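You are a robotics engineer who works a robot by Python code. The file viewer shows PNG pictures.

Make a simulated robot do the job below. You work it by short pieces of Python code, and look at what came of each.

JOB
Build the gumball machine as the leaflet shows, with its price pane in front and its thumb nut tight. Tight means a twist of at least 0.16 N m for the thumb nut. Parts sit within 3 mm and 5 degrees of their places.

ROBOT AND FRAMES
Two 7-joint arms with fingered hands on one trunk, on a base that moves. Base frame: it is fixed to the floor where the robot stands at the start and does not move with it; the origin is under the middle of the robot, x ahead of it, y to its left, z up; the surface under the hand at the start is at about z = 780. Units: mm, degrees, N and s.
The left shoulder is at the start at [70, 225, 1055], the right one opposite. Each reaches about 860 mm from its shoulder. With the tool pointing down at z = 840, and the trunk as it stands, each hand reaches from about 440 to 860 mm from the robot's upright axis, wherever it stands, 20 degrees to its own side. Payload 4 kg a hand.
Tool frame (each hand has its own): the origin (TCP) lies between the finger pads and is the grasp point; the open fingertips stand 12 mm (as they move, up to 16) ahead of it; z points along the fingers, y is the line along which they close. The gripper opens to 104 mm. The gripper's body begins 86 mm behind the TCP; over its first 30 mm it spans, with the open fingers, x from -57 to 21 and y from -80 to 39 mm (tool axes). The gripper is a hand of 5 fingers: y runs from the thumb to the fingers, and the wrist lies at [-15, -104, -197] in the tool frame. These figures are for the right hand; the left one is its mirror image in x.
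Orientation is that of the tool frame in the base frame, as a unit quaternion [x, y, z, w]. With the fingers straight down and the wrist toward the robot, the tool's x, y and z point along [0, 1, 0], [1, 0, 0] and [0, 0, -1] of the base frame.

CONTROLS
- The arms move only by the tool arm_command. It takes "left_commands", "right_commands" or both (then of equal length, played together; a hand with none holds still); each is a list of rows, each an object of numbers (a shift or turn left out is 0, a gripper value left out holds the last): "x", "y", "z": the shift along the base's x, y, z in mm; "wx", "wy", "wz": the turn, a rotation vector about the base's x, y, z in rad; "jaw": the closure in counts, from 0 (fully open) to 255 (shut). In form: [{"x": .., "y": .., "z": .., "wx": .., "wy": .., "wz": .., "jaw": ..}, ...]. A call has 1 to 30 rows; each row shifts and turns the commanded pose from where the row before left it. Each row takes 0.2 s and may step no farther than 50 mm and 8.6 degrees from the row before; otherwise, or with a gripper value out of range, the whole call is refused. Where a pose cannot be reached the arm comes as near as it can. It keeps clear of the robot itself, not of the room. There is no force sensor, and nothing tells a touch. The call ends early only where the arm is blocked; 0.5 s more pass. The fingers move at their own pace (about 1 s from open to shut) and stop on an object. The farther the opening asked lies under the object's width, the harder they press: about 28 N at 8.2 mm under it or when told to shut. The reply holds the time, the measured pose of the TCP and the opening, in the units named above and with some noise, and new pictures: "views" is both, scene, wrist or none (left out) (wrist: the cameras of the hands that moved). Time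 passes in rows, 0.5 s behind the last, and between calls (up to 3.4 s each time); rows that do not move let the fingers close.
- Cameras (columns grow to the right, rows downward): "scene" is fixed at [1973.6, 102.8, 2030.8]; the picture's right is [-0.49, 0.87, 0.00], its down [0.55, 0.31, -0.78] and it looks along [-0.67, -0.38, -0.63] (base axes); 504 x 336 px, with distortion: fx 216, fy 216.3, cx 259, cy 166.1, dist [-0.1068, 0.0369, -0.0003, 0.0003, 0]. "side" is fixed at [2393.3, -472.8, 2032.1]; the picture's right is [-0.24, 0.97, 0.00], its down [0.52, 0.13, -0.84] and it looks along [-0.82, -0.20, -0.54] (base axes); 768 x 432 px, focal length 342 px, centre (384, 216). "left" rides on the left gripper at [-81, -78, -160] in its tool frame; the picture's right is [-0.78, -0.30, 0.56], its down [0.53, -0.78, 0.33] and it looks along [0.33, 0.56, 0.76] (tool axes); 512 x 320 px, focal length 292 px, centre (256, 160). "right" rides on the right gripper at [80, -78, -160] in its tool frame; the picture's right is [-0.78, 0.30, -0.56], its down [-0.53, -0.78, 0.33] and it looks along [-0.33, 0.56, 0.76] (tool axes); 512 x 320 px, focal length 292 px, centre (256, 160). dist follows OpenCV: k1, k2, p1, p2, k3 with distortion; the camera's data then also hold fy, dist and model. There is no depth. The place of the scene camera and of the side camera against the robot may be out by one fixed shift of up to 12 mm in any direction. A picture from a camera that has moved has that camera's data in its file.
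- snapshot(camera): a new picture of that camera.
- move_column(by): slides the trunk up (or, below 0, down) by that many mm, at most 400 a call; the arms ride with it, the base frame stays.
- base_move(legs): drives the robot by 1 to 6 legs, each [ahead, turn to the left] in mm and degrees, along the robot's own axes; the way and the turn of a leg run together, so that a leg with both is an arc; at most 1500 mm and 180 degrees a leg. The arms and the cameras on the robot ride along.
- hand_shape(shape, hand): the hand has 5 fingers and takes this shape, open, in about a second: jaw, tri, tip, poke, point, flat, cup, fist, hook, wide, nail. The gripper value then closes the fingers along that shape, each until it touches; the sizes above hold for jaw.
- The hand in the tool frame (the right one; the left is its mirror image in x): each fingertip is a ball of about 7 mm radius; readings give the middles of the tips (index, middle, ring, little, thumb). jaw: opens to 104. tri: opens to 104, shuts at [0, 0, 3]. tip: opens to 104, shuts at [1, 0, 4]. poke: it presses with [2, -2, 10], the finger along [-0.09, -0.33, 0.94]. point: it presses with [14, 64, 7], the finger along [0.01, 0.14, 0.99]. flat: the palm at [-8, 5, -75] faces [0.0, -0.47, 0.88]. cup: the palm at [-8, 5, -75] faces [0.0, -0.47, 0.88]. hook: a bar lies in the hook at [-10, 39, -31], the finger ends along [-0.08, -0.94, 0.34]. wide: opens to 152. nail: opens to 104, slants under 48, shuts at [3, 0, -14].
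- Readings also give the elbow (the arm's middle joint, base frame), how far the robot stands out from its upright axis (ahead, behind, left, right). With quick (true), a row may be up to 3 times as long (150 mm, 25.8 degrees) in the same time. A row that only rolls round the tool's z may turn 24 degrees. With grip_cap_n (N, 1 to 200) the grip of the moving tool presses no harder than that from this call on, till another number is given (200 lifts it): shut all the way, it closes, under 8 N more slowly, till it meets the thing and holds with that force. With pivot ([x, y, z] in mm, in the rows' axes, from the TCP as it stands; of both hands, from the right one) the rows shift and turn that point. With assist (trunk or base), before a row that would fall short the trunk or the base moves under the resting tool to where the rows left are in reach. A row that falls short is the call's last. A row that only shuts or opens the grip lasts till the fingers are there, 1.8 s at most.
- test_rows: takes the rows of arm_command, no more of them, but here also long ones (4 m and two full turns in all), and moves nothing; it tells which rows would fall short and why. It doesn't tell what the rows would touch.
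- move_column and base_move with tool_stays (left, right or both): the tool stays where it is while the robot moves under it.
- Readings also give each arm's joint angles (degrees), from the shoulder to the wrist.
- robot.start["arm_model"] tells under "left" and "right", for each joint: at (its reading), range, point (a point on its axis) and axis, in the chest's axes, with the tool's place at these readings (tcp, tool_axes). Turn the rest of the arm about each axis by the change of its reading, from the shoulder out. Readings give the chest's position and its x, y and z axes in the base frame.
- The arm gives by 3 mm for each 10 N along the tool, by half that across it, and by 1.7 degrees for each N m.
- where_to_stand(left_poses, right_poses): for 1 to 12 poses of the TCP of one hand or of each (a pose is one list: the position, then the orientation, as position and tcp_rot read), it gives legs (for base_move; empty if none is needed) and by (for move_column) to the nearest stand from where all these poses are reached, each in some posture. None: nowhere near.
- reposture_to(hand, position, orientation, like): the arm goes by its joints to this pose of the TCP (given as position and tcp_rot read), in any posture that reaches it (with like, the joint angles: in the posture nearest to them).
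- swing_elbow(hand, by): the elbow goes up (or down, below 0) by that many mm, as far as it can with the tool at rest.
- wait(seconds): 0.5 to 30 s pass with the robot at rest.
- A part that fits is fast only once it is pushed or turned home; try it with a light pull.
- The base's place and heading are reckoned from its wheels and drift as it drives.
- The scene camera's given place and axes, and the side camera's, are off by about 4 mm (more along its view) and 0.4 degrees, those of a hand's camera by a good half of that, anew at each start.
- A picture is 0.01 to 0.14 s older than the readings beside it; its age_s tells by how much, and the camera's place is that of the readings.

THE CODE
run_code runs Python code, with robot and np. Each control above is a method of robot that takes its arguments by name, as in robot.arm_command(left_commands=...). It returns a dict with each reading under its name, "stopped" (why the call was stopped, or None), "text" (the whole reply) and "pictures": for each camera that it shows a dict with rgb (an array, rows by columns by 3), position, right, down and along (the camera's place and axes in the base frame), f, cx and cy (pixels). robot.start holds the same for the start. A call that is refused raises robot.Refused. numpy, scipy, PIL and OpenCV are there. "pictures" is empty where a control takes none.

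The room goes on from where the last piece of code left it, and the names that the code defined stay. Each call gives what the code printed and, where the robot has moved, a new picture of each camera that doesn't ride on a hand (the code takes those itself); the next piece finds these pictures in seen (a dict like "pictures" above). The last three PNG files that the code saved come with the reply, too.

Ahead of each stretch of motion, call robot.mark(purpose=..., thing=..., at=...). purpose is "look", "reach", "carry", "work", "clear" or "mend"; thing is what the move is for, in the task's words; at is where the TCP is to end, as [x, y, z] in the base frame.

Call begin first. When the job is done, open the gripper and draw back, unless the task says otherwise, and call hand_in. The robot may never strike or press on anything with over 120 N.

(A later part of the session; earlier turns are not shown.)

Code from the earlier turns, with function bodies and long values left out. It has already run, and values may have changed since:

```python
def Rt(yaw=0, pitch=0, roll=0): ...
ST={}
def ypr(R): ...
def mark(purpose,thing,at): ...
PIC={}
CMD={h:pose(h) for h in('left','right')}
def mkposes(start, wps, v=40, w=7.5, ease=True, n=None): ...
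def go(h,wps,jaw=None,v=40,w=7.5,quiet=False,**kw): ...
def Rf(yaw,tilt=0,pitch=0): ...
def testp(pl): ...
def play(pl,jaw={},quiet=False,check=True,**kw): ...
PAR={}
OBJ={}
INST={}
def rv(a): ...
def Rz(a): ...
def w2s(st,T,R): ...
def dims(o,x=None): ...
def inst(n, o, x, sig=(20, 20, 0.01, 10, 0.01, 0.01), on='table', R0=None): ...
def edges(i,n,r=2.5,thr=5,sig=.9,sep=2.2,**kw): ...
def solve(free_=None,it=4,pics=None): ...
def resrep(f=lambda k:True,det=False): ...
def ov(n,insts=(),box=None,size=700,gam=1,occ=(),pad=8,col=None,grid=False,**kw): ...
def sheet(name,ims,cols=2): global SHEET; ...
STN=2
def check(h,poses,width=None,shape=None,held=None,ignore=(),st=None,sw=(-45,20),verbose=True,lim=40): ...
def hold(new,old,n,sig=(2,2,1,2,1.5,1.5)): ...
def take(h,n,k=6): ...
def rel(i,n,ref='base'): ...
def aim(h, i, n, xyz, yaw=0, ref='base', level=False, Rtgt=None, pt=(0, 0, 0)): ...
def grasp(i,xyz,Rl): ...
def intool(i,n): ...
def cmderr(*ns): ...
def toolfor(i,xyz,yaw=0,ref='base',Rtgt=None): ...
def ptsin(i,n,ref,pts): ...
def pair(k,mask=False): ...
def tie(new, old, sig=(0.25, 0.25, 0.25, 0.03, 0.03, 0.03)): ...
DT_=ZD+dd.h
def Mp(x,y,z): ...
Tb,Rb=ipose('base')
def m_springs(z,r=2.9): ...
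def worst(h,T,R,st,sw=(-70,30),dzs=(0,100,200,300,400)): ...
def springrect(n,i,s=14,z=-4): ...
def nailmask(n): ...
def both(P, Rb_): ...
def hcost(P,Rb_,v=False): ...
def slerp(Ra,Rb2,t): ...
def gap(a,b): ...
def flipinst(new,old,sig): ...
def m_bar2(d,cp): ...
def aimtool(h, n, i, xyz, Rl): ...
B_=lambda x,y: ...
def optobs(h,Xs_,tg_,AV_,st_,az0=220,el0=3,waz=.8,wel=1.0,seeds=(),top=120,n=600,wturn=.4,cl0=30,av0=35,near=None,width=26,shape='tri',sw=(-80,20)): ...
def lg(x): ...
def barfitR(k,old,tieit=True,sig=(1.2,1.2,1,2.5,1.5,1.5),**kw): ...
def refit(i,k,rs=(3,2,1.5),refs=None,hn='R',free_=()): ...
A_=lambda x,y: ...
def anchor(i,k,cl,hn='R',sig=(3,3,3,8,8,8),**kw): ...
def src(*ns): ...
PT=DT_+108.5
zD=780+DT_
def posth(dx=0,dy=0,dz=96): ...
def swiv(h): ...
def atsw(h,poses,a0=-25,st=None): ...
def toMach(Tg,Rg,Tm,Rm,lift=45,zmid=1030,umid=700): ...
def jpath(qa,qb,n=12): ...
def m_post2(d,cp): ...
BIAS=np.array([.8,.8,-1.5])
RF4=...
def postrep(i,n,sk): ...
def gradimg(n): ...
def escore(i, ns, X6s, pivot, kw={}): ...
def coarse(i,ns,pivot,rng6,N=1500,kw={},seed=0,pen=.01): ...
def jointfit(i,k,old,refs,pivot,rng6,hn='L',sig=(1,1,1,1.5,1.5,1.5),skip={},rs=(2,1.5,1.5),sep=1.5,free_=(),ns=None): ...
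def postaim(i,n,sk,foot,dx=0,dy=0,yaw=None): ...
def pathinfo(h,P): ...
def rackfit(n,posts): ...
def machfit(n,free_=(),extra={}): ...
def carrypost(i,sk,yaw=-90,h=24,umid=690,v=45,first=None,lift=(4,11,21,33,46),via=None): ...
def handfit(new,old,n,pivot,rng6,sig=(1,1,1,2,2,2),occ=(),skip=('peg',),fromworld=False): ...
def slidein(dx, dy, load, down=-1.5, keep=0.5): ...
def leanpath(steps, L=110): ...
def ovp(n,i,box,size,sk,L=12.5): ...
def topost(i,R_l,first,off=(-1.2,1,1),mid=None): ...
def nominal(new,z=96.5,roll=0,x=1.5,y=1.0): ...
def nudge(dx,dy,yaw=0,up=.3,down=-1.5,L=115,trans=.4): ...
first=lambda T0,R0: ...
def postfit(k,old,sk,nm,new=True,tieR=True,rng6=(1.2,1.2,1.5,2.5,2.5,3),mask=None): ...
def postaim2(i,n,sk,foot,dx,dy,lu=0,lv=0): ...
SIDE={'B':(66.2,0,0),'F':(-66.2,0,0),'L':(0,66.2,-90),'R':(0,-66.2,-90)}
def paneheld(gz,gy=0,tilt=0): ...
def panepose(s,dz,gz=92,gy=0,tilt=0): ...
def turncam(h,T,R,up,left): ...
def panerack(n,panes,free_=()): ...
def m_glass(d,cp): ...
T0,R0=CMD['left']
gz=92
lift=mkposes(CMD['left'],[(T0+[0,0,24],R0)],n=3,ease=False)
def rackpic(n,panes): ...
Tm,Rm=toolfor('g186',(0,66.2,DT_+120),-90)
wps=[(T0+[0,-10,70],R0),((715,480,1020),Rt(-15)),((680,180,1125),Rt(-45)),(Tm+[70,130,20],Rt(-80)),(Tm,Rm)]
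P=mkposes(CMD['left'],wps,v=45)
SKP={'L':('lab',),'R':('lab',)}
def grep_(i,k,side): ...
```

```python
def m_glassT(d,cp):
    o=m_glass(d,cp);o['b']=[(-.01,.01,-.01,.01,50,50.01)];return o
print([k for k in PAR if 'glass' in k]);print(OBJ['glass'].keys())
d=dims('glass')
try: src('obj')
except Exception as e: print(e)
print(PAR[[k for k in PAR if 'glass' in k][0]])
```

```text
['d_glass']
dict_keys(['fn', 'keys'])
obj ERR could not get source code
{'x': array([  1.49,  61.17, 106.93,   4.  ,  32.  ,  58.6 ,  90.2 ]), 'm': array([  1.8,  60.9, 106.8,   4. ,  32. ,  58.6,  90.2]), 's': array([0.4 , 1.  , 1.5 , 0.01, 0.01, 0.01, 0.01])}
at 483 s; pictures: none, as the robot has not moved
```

```python
OBJ['glass']['fn']=m_glassT
jointfit('g187',187,'g187',RF4,(0,0,89),(1.5,2,2,3,3,3),skip=SKP,sep=1.2,free_=('d_glass',),rs=(2.5,2,1.5,1.5))
grep_('g187',187,'L');print(dims('glass'));resrep(lambda k:k[0]=='g187',det=True)
sheet('a.png',[ov('L187',['g187'],box=(230,140,430,290),size=900),ov('R187',['g187'],box=(0,0,133,100),size=900)],cols=2)
```

```text
coarse [ 0.13  0.21 -0.06  0.11 -0.06 -0.  ] gain 1.02
('deckM', 'L187', 'e') 141 med|r| 0.22 ; ('deckM', 'R187', 'e') 182 med|r| 0.20 ; ('g187', 'L187', 'e') 307 med|r| 0.15 ; ('g187', 'R187', 'e') 207 med|r| 0.25 ; 
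L187 seen-cmd [-0.62  1.    4.44] [ 0.32 -0.25  0.02] reads [-1.2  1.1  3.8] [0.4 2.8 3.4]
corners BL,BR,TL,TR (machine frame, z above post tops): [[63.16, 71.27, 13.09], [-60.91, 71.96, 13.68], [63.63, 64.98, 120.27], [-60.44, 65.67, 120.86]]
rel [  1.12  71.62 259.92] [-90.34   3.36  -0.27] TCP in part [-0.8  -1.23 94.5 ] [ 2.83  5.31 -0.35]
{'r': np.float64(1.4323124758402497), 'w': np.float64(62.03731048666627), 'H': np.float64(107.36936264484177), 'c': np.float64(4.0), 'lw': np.float64(32.0), 'l0': np.float64(58.6), 'l1': np.float64(90.2)}
('g187', 'L187', 'e') {'topa': (-0.04, 31), 'topb': (-0.01, 32), 'bota': (-0.18, 78), 'botb': (0.13, 81), 'La': (-0.24, 2), 'Lb': (0.42, 3), 'Ra': (-0.13, 38), 'Rb': (0.05, 42)}
('g187', 'R187', 'e') {'bota': (0.02, 60), 'botb': (-0.04, 48), 'La': (0.42, 32), 'Lb': (-0.4, 32), 'Ra': (0.14, 22), 'Rb': (-1.29, 13)}
at 483 s; pictures: a.png
```

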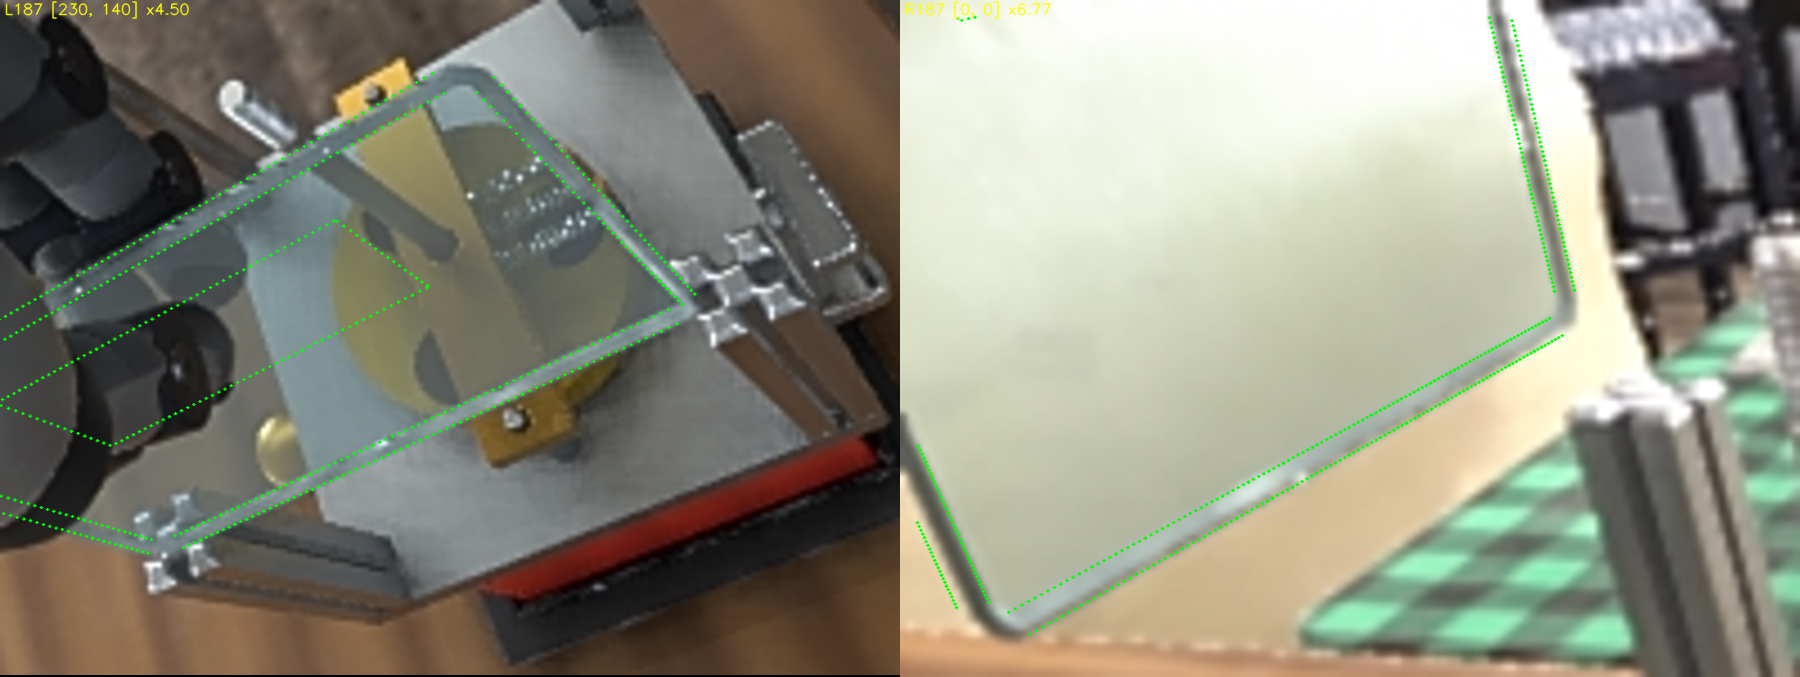

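```python
PAR['d_glass']['x'][:3]=[1.4,61.7,107.2]
def PR(side,roll=0,lean=0):
    # pane orientation in the machine frame; roll>0 lowers the corner on the pane's -y side
    return Rz(SIDE[side][2])@rv([roll,lean,0])
Tn,Rn=aim('left','g187','L187',(0.16,65.5,PT+4.2),level=True,Rtgt=PR('L',1.5));print(Tn-CMD['left'][0],ypr(Rn))
go('left',[(Tn,Rn)],v=6,w=2)
pair(188);tie('R188','R187')
jointfit('g188',188,'g187',RF4,(0,0,89),(1,1.5,1.5,2,3,2),skip=SKP,sep=1.2,rs=(2,1.5,1.5))
grep_('g188',188,'L')
sheet('a.png',[ov('L188',['g188'],box=(230,140,430,290),size=900),ov('R188',['g188'],box=(0,20,160,140),size=900),ov('L188',[],box=(230,140,430,290),size=900),ov('R188',[],box=(0,20,160,140),size=900)],cols=2)
```

```text
[-3.75 -0.7  -9.05] [-89.49   5.7    0.9 ]
EXTRA {"left joints allow a turn about the tool's z of": [200.0, -80.0]}
left at [ 449.3 -153.5 1123.7] ypr [-89.3   5.5   1. ] err [0.  0.4 2.7] [ 0.2 -0.1  0.2] w 0.0 q [34, 28, -43, 114, 37, -74, 13] elb [ 510  251 1188] {'cam': 239, 'wrist': 138, 'fore': 234, 'leaf': 96} n 3 t 484.3
coarse [ 0.17 -0.5  -0.29 -0.66  0.95 -1.89] gain 1.21
('deckM', 'L188', 'e') 149 med|r| 0.28 ; ('deckM', 'R188', 'e') 183 med|r| 0.17 ; ('g188', 'L188', 'e') 317 med|r| 0.22 ; ('g188', 'R188', 'e') 264 med|r| 0.46 ; 
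L188 seen-cmd [1.07 0.46 2.96] [ 0.26 -0.15  0.31] reads [0.  0.4 2.7] [1.  0.7 1.9]
corners BL,BR,TL,TR (machine frame, z above post tops): [[61.37, 63.96, 2.54], [-61.95, 68.36, 2.21], [61.01, 61.62, 109.71], [-62.32, 66.02, 109.38]]
rel [ -0.29  66.16 248.91] [-92.04   1.26   0.15] TCP in part [-1.44 -1.12 94.87] [5.04 6.68 0.79]
at 484 s; pictures: scene, side, a.png
```

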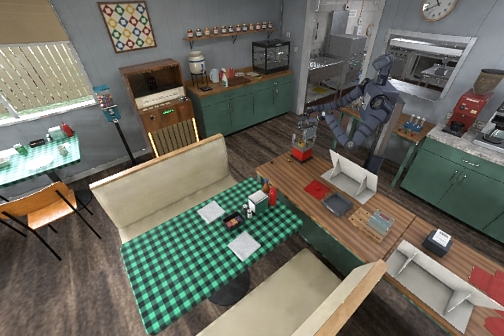

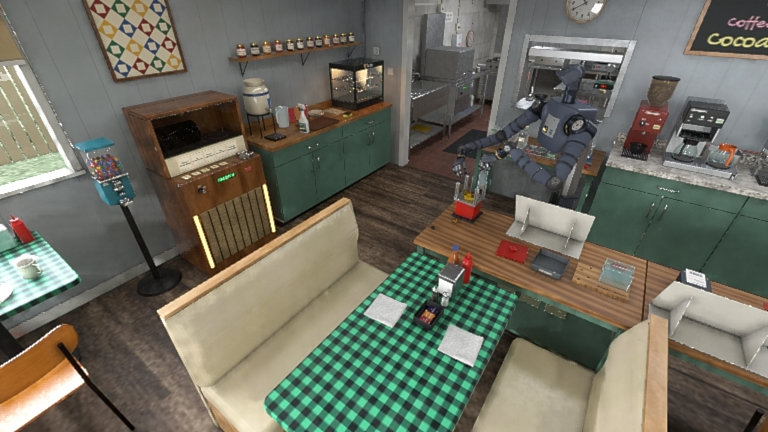

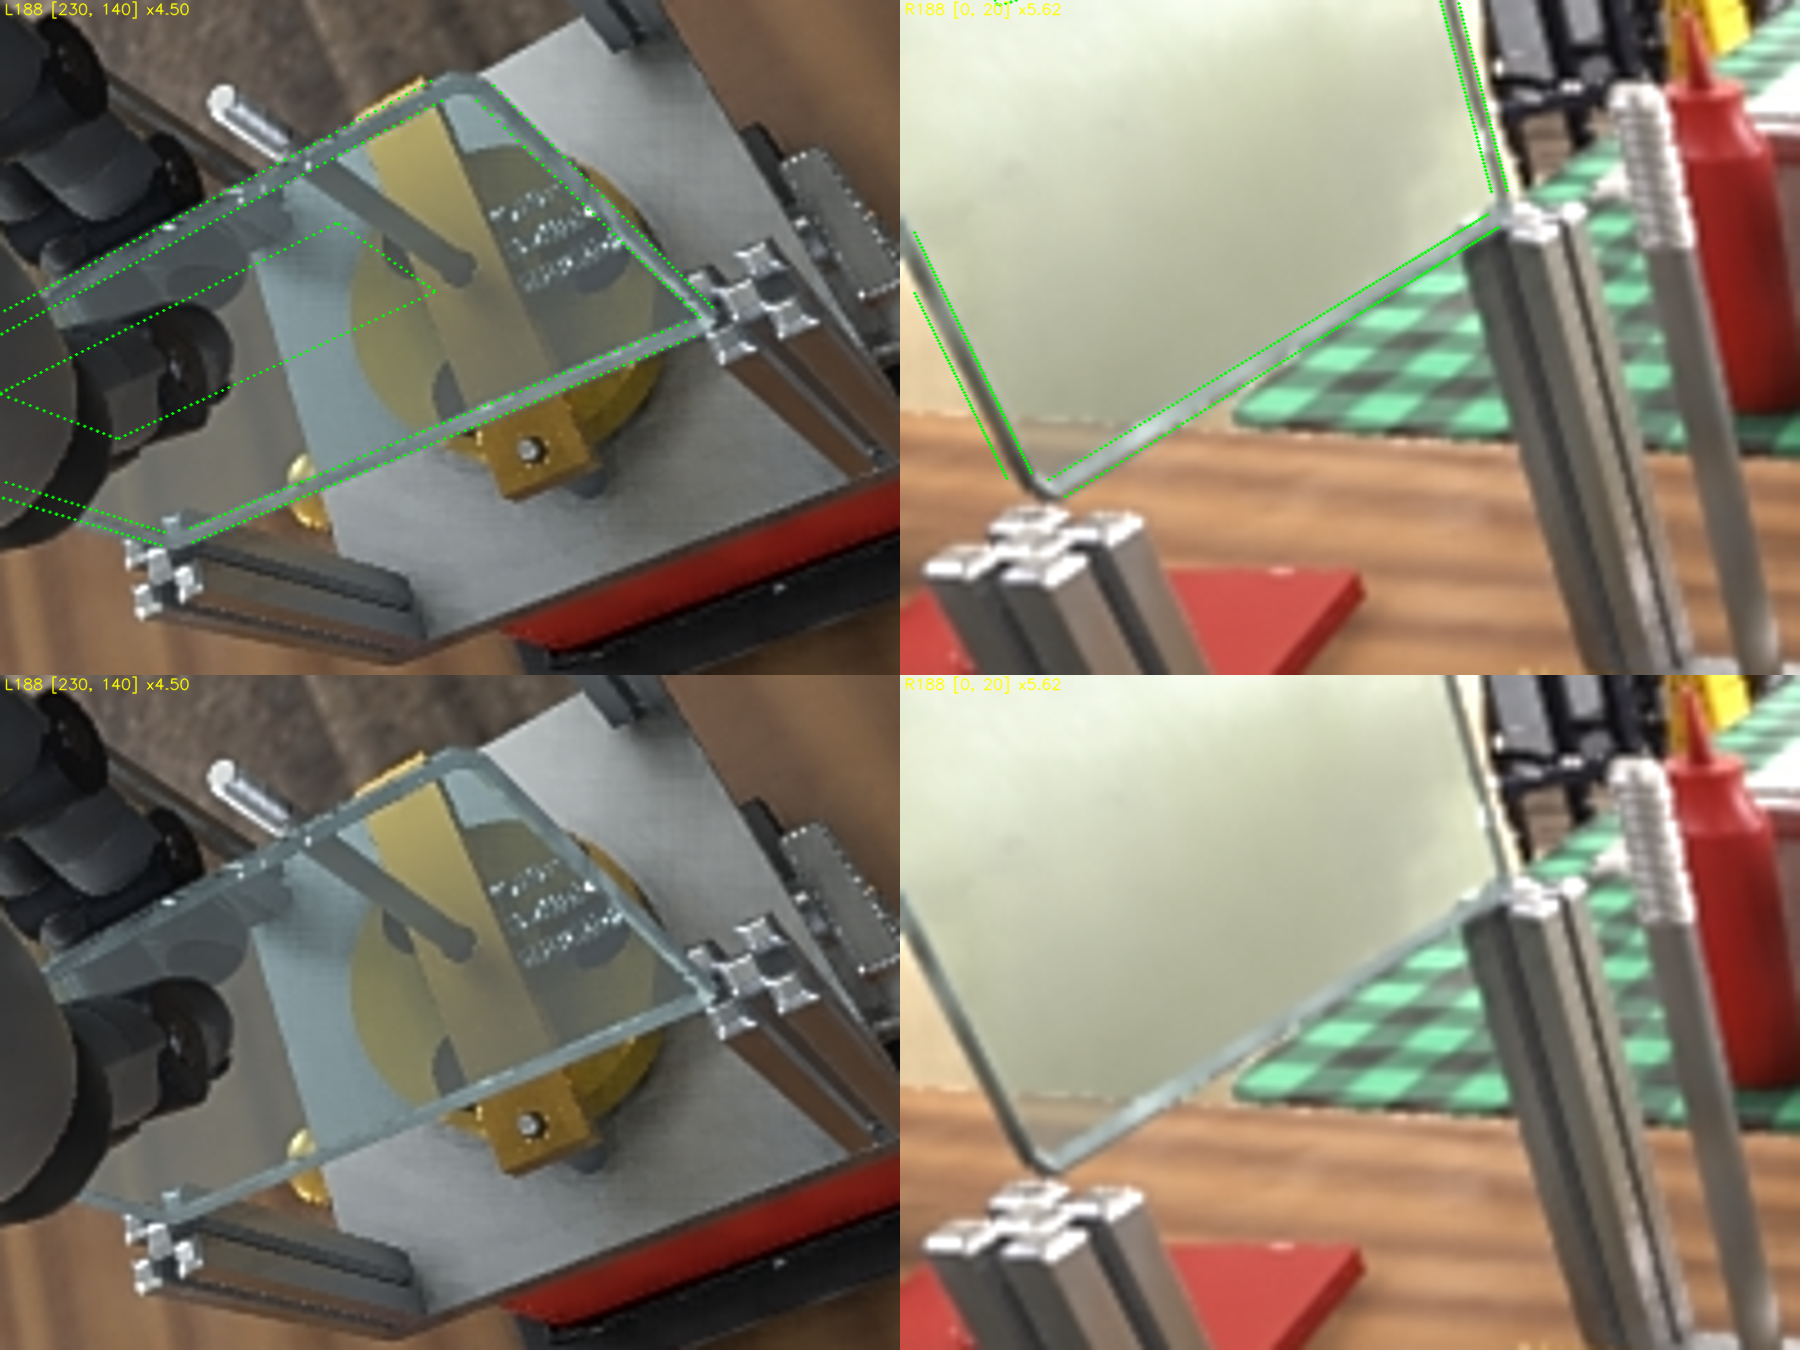

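```python
print(PIC['L186']['tips'],PIC['L187']['tips'],PIC['L188']['tips'],sep='\n')
pair(189);tie('R189','R188');tie('L189','L188',(.5,.5,.5,.1,.1,.1))
PAR['d_glass']['s'][:3]=[.1,1,1]
jointfit('g189',189,'g188',RF4,(0,0,89),(1,1.5,1.5,2,3,2),skip=SKP,sep=1.2,rs=(2,2,1.5,1.5),free_=('d_glass',))
grep_('g189',189,'L');print(dims('glass'));resrep(lambda k:k[0]=='g189',det=True);print(PIC['L189']['tips'],ST['time_s'])
sheet('a.png',[ov('L189',['g189'],box=(230,140,430,290),size=900),ov('R189',['g189'],box=(0,20,160,140),size=900),ov('L189',[],box=(230,140,430,290),size=900),ov('R189',[],box=(0,20,160,140),size=900)],cols=2)
```

```text
[[-8.7, 5.5, 3.6], [8.1, 5.9, 3.8], [25.0, -5.6, -63.5], [37.3, -6.2, -70.5], [0.4, -6.9, 3.0]]
[[-7.1, 4.2, 3.7], [8.1, 5.9, 3.8], [24.3, -3.6, -65.0], [37.0, -5.9, -71.2], [0.5, -7.5, 2.1]]
[[-7.1, 4.2, 3.7], [7.0, 5.9, 4.8], [24.3, -3.6, -65.0], [37.0, -5.9, -71.2], [0.5, -7.5, 2.1]]
coarse [-0.   -0.06 -0.09  0.11 -0.09  0.06] gain 1.00
('deckM', 'L189', 'e') 145 med|r| 0.26 ; ('deckM', 'R189', 'e') 183 med|r| 0.17 ; ('g189', 'L189', 'e') 315 med|r| 0.14 ; ('g189', 'R189', 'e') 251 med|r| 0.37 ; 
L189 seen-cmd [0.98 0.43 2.95] [ 0.28 -0.17  0.36] reads [0.  0.4 2.7] [1.  0.7 1.9]
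corners BL,BR,TL,TR (machine frame, z above post tops): [[62.5, 64.01, 2.34], [-62.33, 68.3, 2.15], [62.26, 62.08, 110.39], [-62.56, 66.38, 110.2]]
rel [  0.08  66.15 248.79] [-91.97   1.02   0.09] TCP in part [-1.01 -1.69 94.99] [5.01 6.43 0.89]
{'r': np.float64(1.4920019950571373), 'w': np.float64(62.4497654128767), 'H': np.float64(108.06558524117465), 'c': np.float64(4.0), 'lw': np.float64(32.0), 'l0': np.float64(58.6), 'l1': np.float64(90.2)}
('g189', 'L189', 'e') {'topa': (-0.07, 31), 'topb': (0.06, 30), 'bota': (-0.13, 79), 'botb': (0.07, 81), 'La': (0.27, 2), 'Lb': (0.75, 4), 'Ra': (0.1, 42), 'Rb': (0.07, 46)}
('g189', 'R189', 'e') {'bota': (0.2, 59), 'botb': (-0.05, 55), 'La': (0.65, 39), 'Lb': (-0.15, 39), 'Ra': (0.17, 39), 'Rb': (-1.37, 20)}

[[-7.1, 4.2, 3.7], [7.0, 5.9, 4.8], [24.3, -3.6, -65.0], [37.0, -5.9, -71.2], [0.5, -7.5, 2.1]] 484.3
at 484 s; pictures: a.png
```

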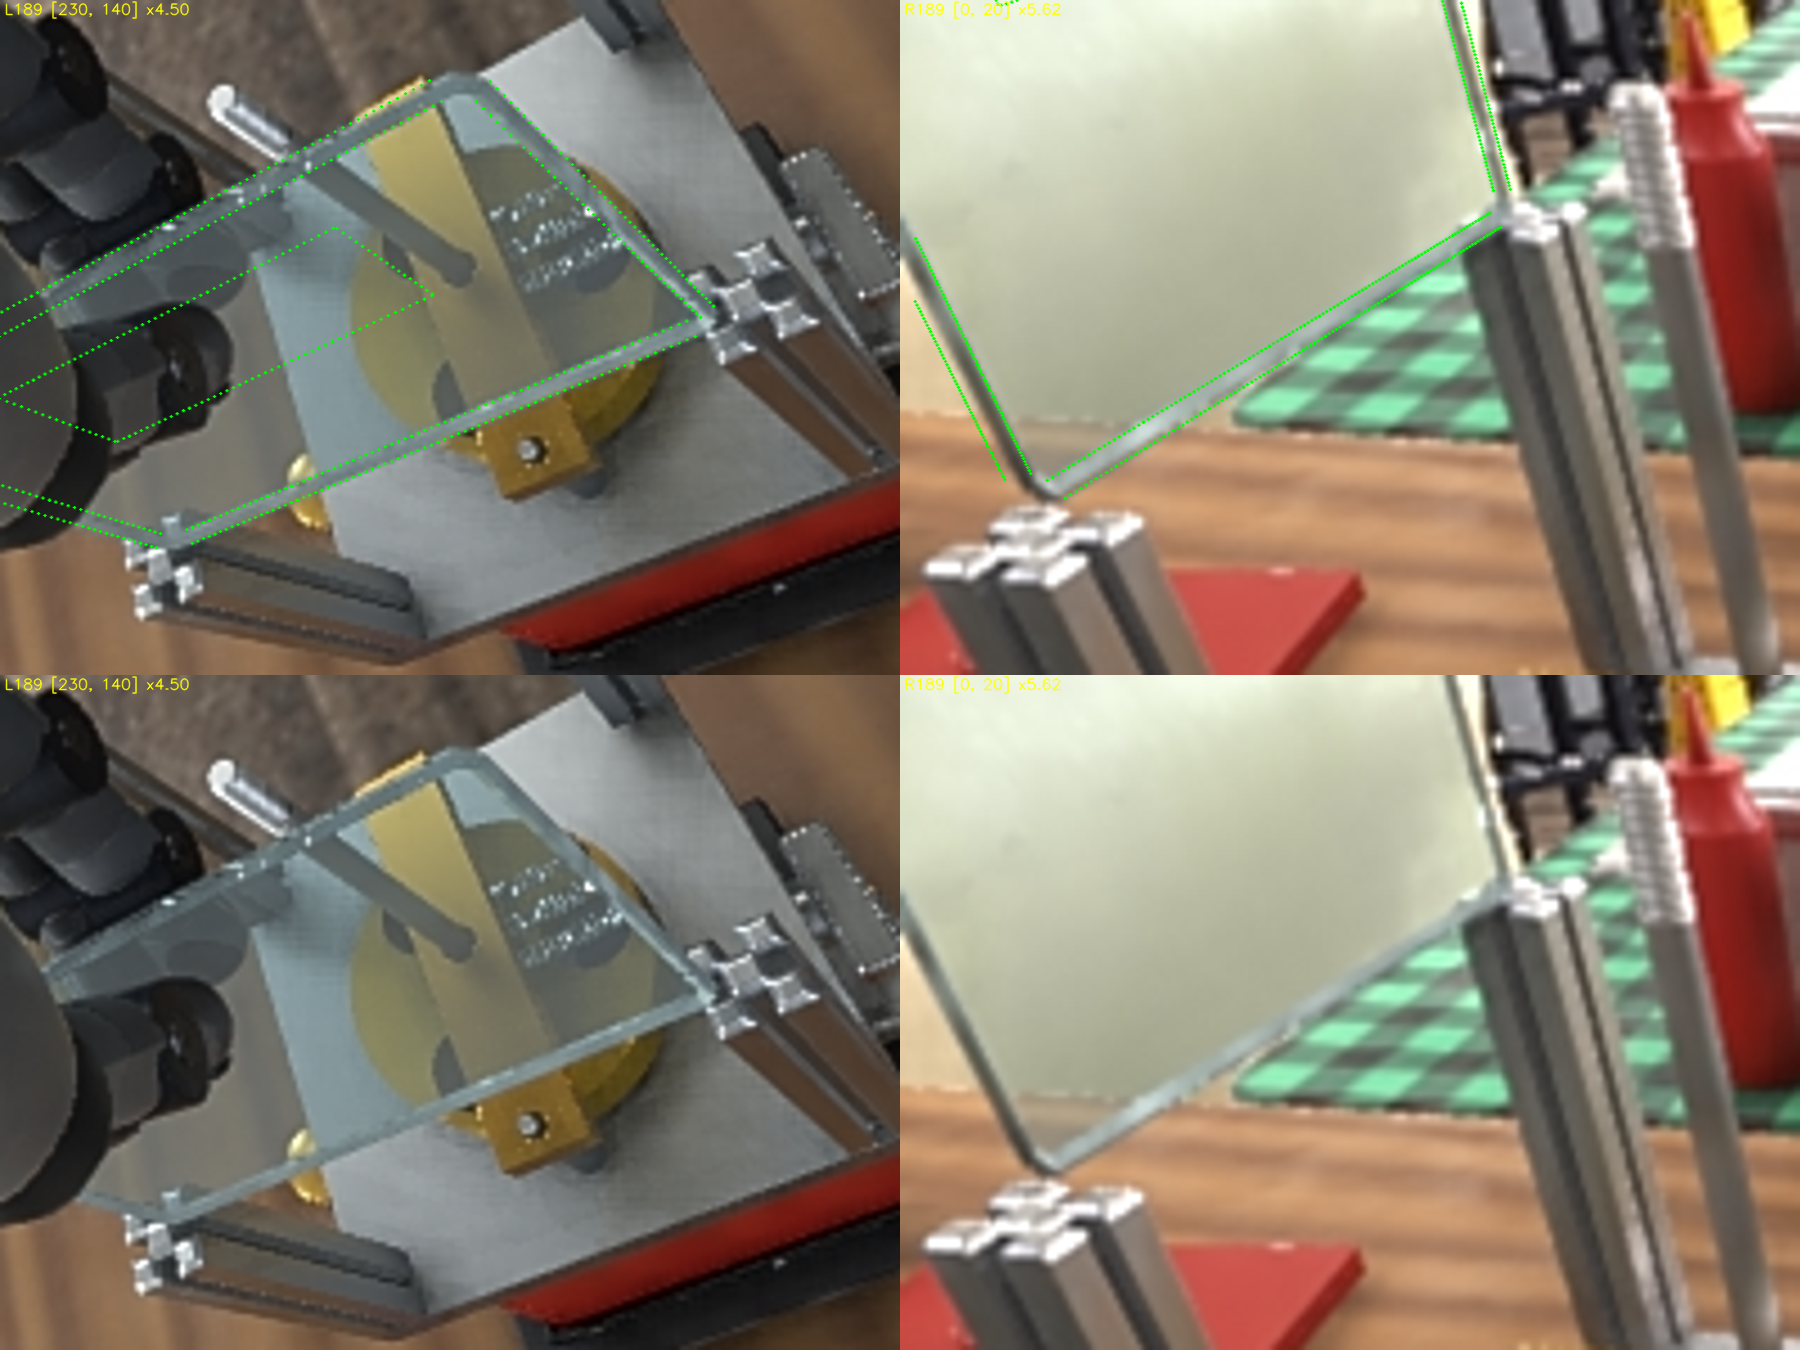

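```python
PAR['d_glass']['x'][:3]=[1.45,61.8,107.4]
A=aim('left','g189','L189',(0.16,65.5,PT+2.0),level=True,Rtgt=PR('L',0.7,0.5)@Rz(-.3))
B=aim('left','g189','L189',(0.16,65.5,PT-4.5),level=True,Rtgt=PR('L',0.7,0.5)@Rz(-.3))
print(A[0]-CMD['left'][0],ypr(A[1]))
play({'left':[A,A]+mkposes(A,[B],n=2,ease=False)})
pair(190);tie('R190','R189')
jointfit('g190',190,'g189',RF4,(0,0,89),(1,1.5,3,3,3,2.5),skip=SKP,sep=1.2,rs=(2,1.5,1.5))
grep_('g190',190,'L');print(PIC['L190']['tips'])
sheet('a.png',[ov('L190',['g190'],box=(230,140,430,290),size=900),ov('R190',['g190'],box=(0,20,160,140),size=900),ov('L190',[],box=(230,140,430,290),size=900),ov('R190',[],box=(0,20,160,140),size=900)],cols=2)
```

```text
[-0.86  0.14 -0.27] [-87.88   6.27   1.47]
EXTRA {"left joints allow a turn about the tool's z of": [200.0, -80.0]}
left at [ 449.4 -151.6 1114.9] ypr [-88.    6.    1.6] err [1.  2.1 0.7] [ 0.3 -0.2 -0.1] w 0.0 q [33, 28, -44, 114, 34, -73, 14] elb [ 508  258 1184] {'cam': 234, 'wrist': 133, 'fore': 229, 'leaf': 92} n 4 t 485.5
coarse [-0.03 -0.69  0.97  0.66  0.18  0.4 ] gain 1.04
('deckM', 'L190', 'e') 144 med|r| 0.30 ; ('deckM', 'R190', 'e') 182 med|r| 0.18 ; ('g190', 'L190', 'e') 316 med|r| 0.16 ; ('g190', 'R190', 'e') 273 med|r| 0.47 ; 
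L190 seen-cmd [0.89 0.82 1.95] [ 0.27 -0.23 -0.  ] reads [1.  2.1 0.7] [1.8 1.6 1.7]
corners BL,BR,TL,TR (machine frame, z above post tops): [[61.88, 65.64, -3.46], [-61.68, 66.64, -6.12], [59.56, 64.3, 103.9], [-64.0, 65.3, 101.25]]
rel [  0.1   66.14 241.75] [-90.45   0.72   1.23] TCP in part [-1.06 -0.82 94.29] [4.85 6.63 0.41]
[[-8.8, 3.9, 3.4], [7.0, 5.9, 4.8], [24.3, -3.6, -65.0], [37.0, -5.9, -71.2], [0.5, -7.5, 2.1]]
at 485 s; pictures: scene, side, a.png
```

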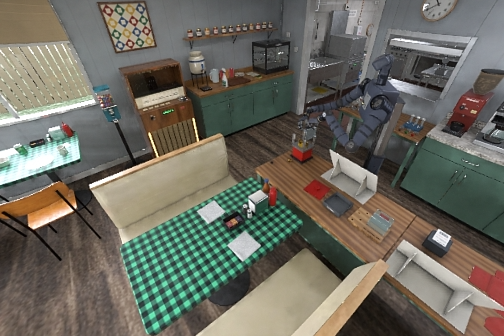

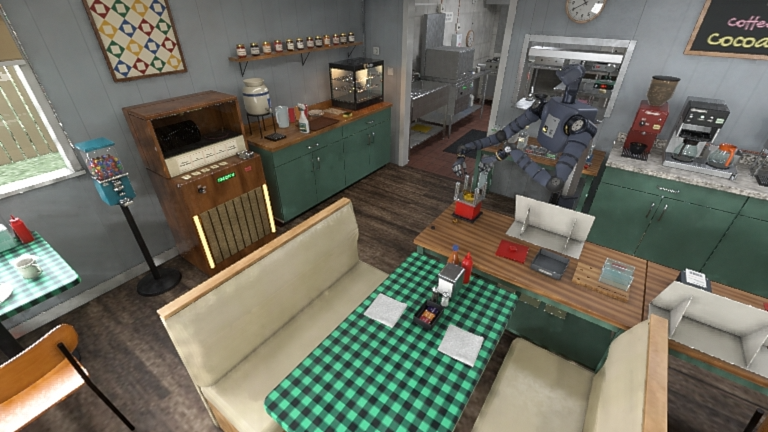

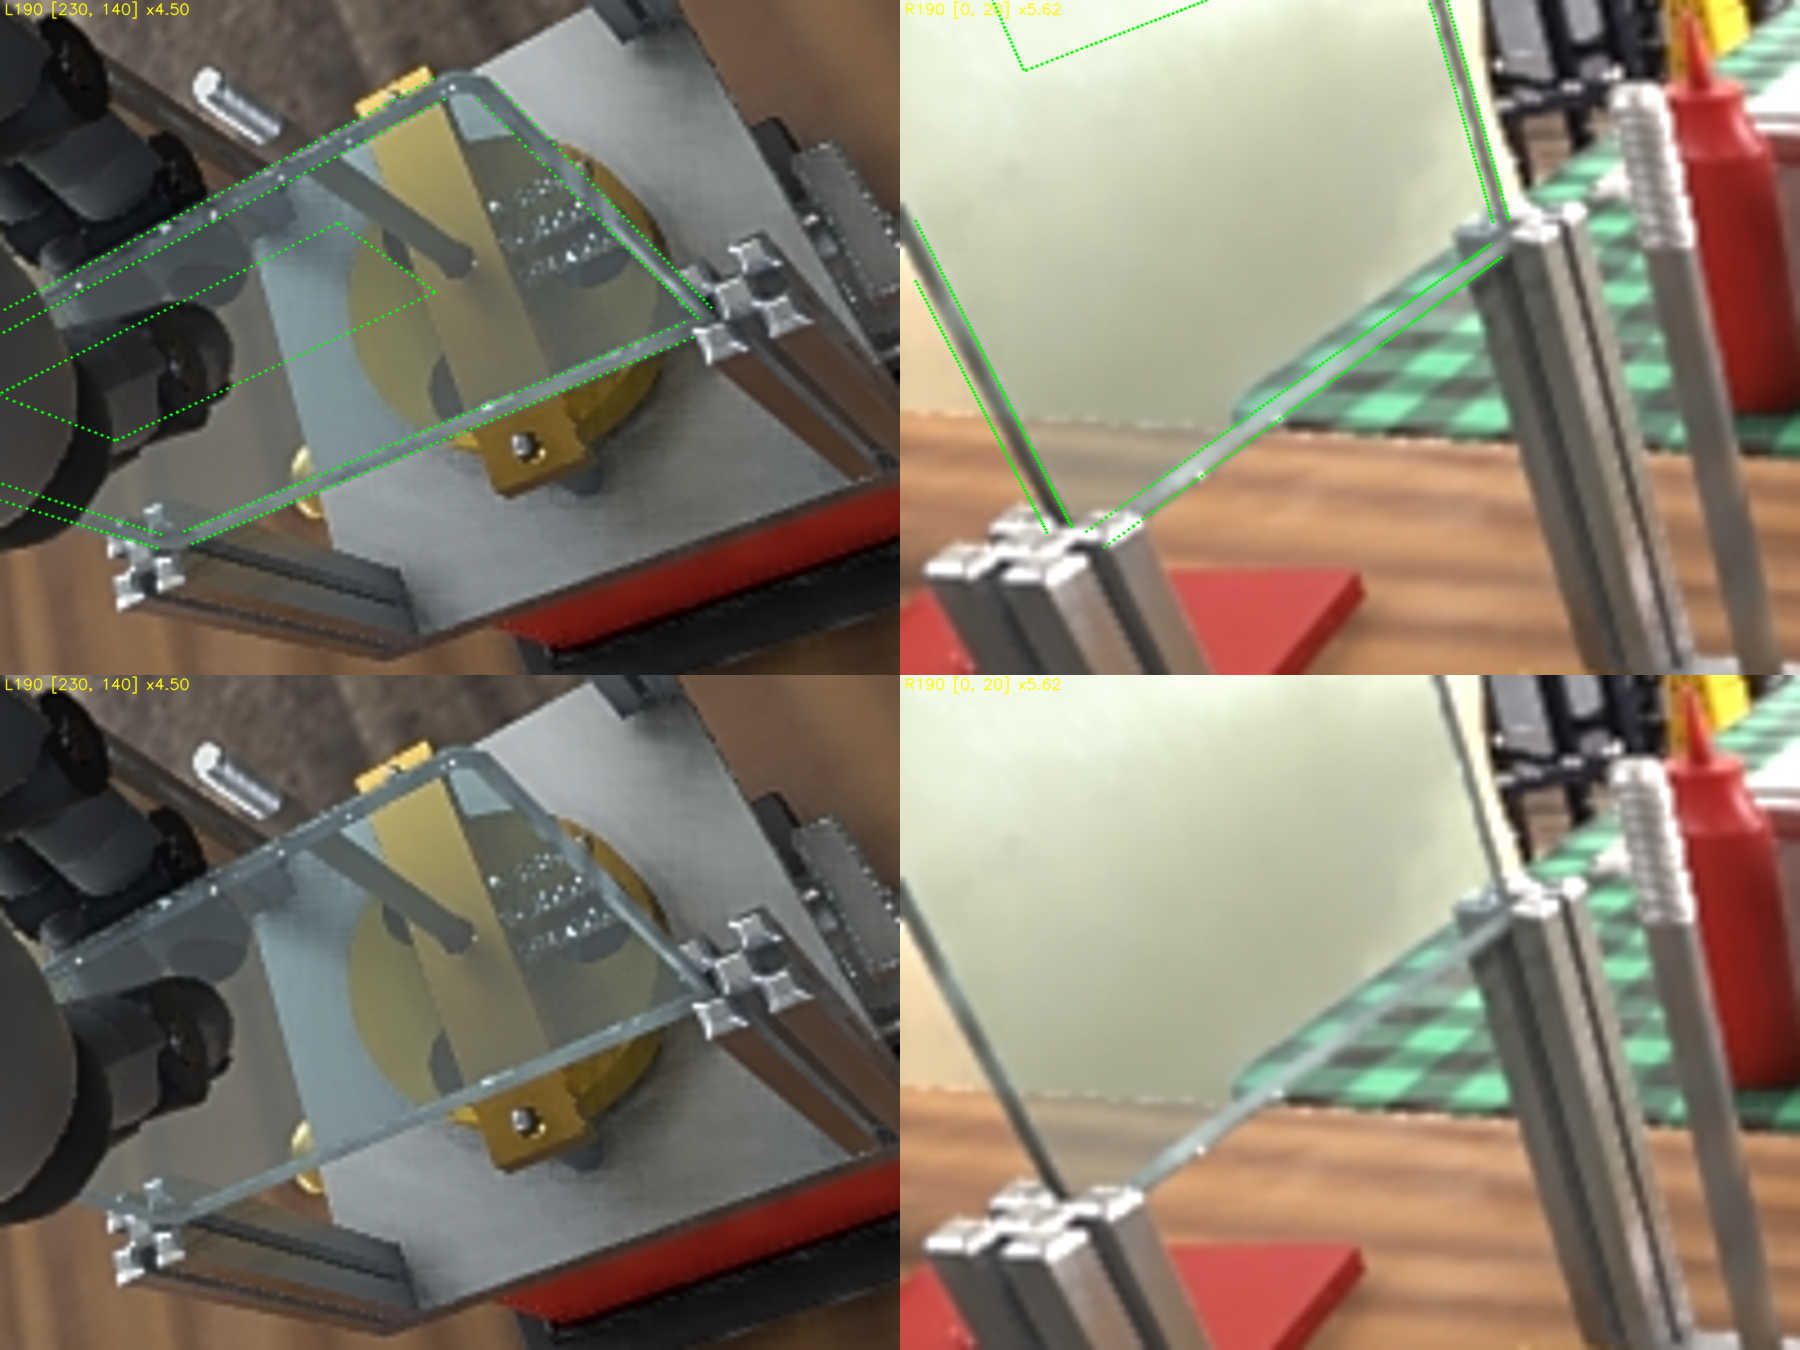

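```python
A=aim('left','g190','L190',(0.16,65.7,PT-16),level=True,Rtgt=PR('L',0,0))
B=aim('left','g190','L190',(0.16,65.7,DT_+1.5),level=True,Rtgt=PR('L',0,0))
print(A[0]-CMD['left'][0],ypr(A[1]),B[0])
P=mkposes(CMD['left'],[A],n=2,ease=False)+mkposes(A,[B],v=15)
check('left',P,width=22,shape='tri');pathinfo('left',P)
play({'left':P})
pair(191);tie('R191','R190')
jointfit('g191',191,'g190',RF4,(0,0,89),(1,1.5,3,3,3,2.5),skip=SKP,sep=1.2,rs=(2,1.5,1.5))
grep_('g191',191,'L');print(PIC['L191']['tips'])
sheet('a.png',[ov('L191',['g191'],box=(200,100,480,310),size=900),ov('R191',['g191'],box=(0,20,280,230),size=900),ov('L191',[],box=(200,100,480,310),size=900),ov('R191',[],box=(0,20,280,230),size=900)],cols=2)
```

```text
[  2.08   0.62 -11.14] [-87.28   6.88   0.17] [ 450.49 -153.09 1012.04]
check 10 {'hand-base': (18, 9, 18), 'hand-PBL': (20, 9, 23)}
end q [ 23.  26. -45. 103.  29. -57.   8.] min margin 31 max q2 28 elb [ 472.  283. 1155.] leaf 54 n 10
EXTRA {"left joints allow a turn about the tool's z of": [190.0, -80.0]}
left at [ 450.3 -153.  1011.5] ypr [-87.3   6.9   0.2] err [-0.2  0.1 -0.5] [-0.  -0.1  0. ] w 0.0 q [24, 27, -46, 103, 29, -56, 10] elb [ 478  279 1160] {'cam': 174, 'wrist': 76, 'fore': 164, 'leaf': 64} n 10 t 487.9
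coarse [-1.56  0.4   2.06 -1.2   2.53 -0.61] gain 1.36
('deckM', 'L191', 'e') 130 med|r| 0.22 ; ('deckM', 'R191', 'e') 182 med|r| 0.19 ; ('g191', 'L191', 'e') 198 med|r| 0.38 ; ('g191', 'R191', 'e') 115 med|r| 0.30 ; 
L191 seen-cmd [ 0.86 -0.44  0.52] [-0.08 -0.04  0.04] reads [-0.2  0.1 -0.5] [0.8 0.6 0.4]
corners BL,BR,TL,TR (machine frame, z above post tops): [[60.5, 69.74, -106.85], [-63.09, 69.69, -105.1], [62.01, 65.98, 0.48], [-61.57, 65.92, 2.22]]
rel [ -1.29  69.71 140.57] [-90.     2.01  -0.81] TCP in part [ 1.03 -0.68 91.96] [4.82 9.03 0.85]
[[-8.8, 3.9, 3.4], [7.5, 5.8, 2.5], [24.3, -3.6, -65.0], [37.0, -5.9, -71.2], [0.5, -7.5, 2.1]]
at 488 s; pictures: scene, side, a.png
```

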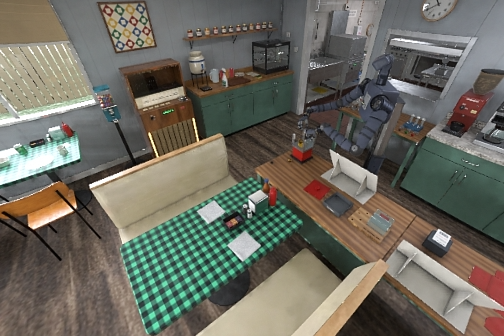

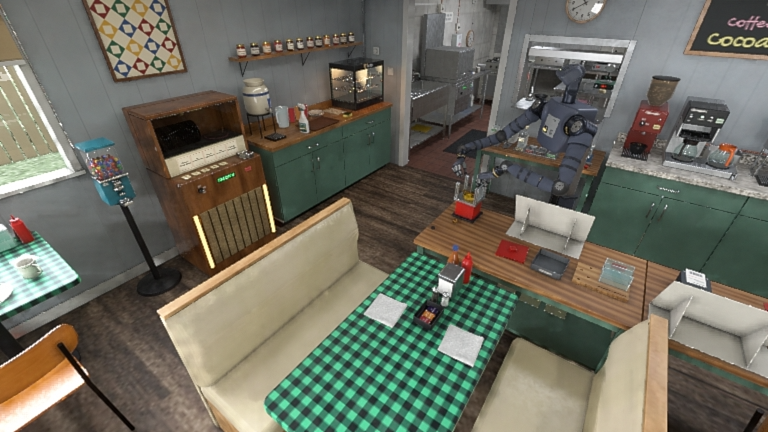

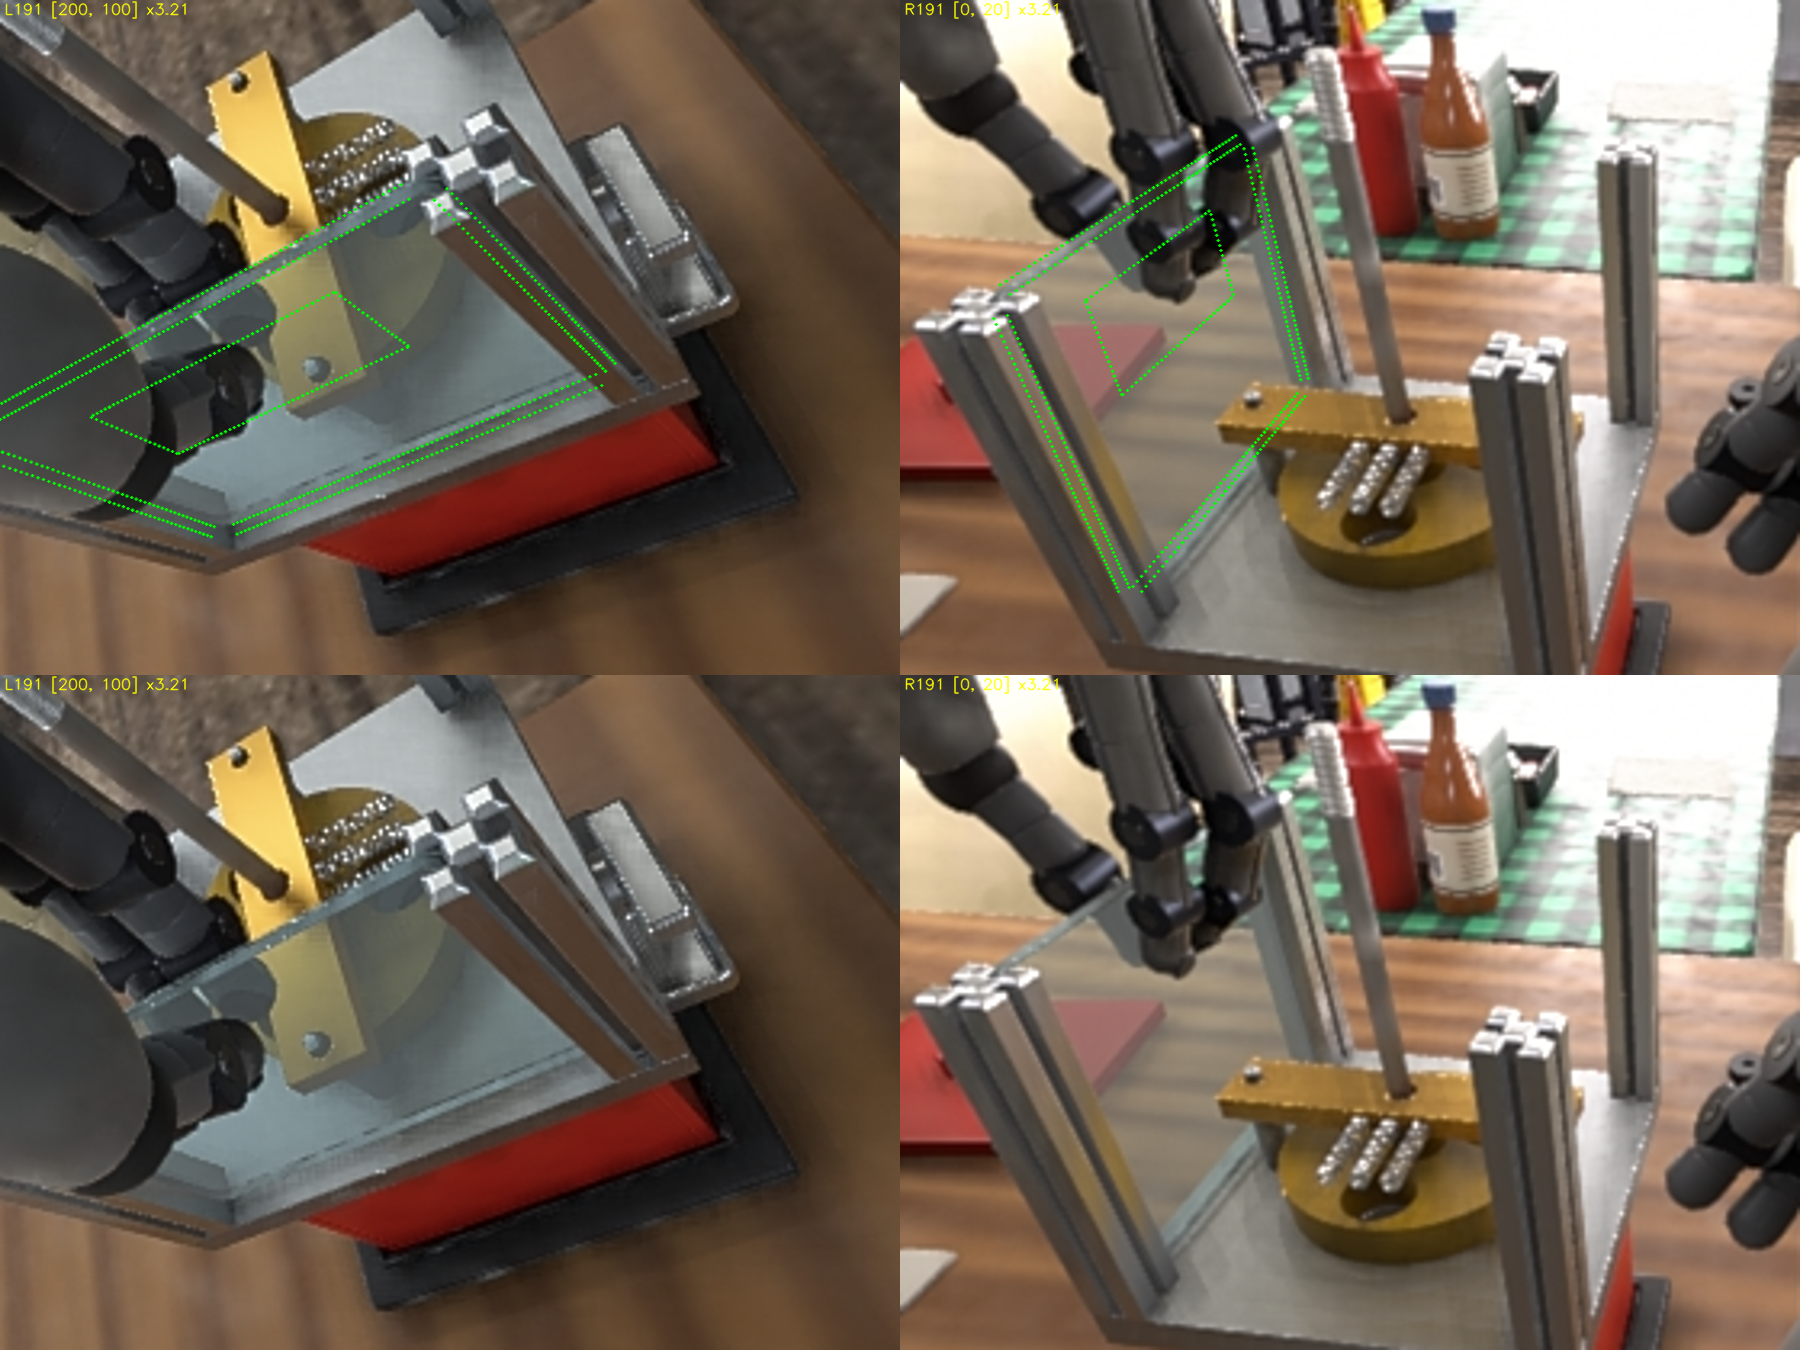

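```python
for s,gzs in (('R',(93,96)),('B',(93,96))):
  for gz_ in gzs:
    for pit in (-4,0,4,7):
        x,y,yw=SIDE[s];T,R=w2s(STN,Mp(x,y,zD+gz_),Rb@Rf(yw,0,pit))
        print(s,gz_,pit,end=' ');check('left',[(T,R)],width=3,shape='tri',lim=25);
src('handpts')
```

```text
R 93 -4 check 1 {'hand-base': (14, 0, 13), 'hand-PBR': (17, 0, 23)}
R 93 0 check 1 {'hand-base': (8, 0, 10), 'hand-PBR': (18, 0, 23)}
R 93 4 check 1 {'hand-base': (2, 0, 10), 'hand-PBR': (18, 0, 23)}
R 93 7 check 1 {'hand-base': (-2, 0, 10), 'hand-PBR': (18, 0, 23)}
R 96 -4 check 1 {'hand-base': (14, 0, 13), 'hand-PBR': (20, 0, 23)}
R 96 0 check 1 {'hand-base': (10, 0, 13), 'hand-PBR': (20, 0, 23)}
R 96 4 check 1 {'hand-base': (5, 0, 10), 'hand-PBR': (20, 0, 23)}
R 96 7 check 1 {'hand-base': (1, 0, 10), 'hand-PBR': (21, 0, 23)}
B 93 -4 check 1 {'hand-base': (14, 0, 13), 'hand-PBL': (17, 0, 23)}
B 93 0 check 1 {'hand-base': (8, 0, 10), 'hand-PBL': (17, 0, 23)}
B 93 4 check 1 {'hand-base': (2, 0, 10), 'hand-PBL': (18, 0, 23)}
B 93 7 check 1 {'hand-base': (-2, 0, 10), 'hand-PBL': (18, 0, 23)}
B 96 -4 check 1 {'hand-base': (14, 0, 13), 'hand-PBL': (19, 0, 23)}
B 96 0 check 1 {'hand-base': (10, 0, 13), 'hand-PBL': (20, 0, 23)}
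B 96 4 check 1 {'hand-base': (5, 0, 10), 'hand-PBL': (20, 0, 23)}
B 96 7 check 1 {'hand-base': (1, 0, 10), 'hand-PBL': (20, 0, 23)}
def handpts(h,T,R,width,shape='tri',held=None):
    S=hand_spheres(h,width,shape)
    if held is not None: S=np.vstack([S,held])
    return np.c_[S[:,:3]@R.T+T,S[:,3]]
at 488 s; pictures: none, as the robot has not moved
```

```python
inst('GL','glass',[0,0,0,0,0,0],(1,1,1,1,1,1),on='base',R0=np.eye(3)) if False else None
print(INST['PFL'],PAR['p_PFL']['x'],INST['deckM']['on'])
T0,R0=CMD['left']
Tg,Rg=grasp('pane2',np.array([0,0,93.5])+BIAS,Rt(0));Tg=Tg-np.array([1.3,-.3,-.8]);print(Tg,ypr(Rg))
P0=[(T0+[0,0,-.7],R0)]
up=mkposes(P0[-1],[(T0+[0,2,30],R0)],n=2,ease=False)
wps=[(T0+[5,15,75],Rt(-84,4)),(T0+[90,140,115],Rt(-70)),((670,180,1120),Rt(-45)),((690,480,1030),Rt(-15)),(Tg+[0,-8,70],Rg),(Tg+[0,0,30],Rg)]
P=mkposes(up[-1],wps,v=48)+mkposes((Tg+[0,0,30],Rg),[(Tg,Rg)],n=2,ease=False)
pathinfo('left',up+P);check('left',up+P,width=24,shape='tri',ignore=('pane2',));testp({'left':up+P})
```

```text
{'o': 'post', 'on': 'base', 'R0': array([[1., 0., 0.],
       [0., 1., 0.],
       [0., 0., 1.]])} [-66.17  65.71 138.5   -0.53   0.09   0.01] base
[678.84 669.13 877.21] [-0.1   0.28  0.05]
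end q [-34.  34.  60.  47.  80. -38. -50.] min margin 16 max q2 71 elb [ 339.  527. 1203.] leaf 62 n 26
check 26 {'hand-base': (18, 0, 18), 'hand-PBL': (33, 0, 23), 'hand-pane1': (39, 25, 11)}
at 488 s; pictures: scene, side
```

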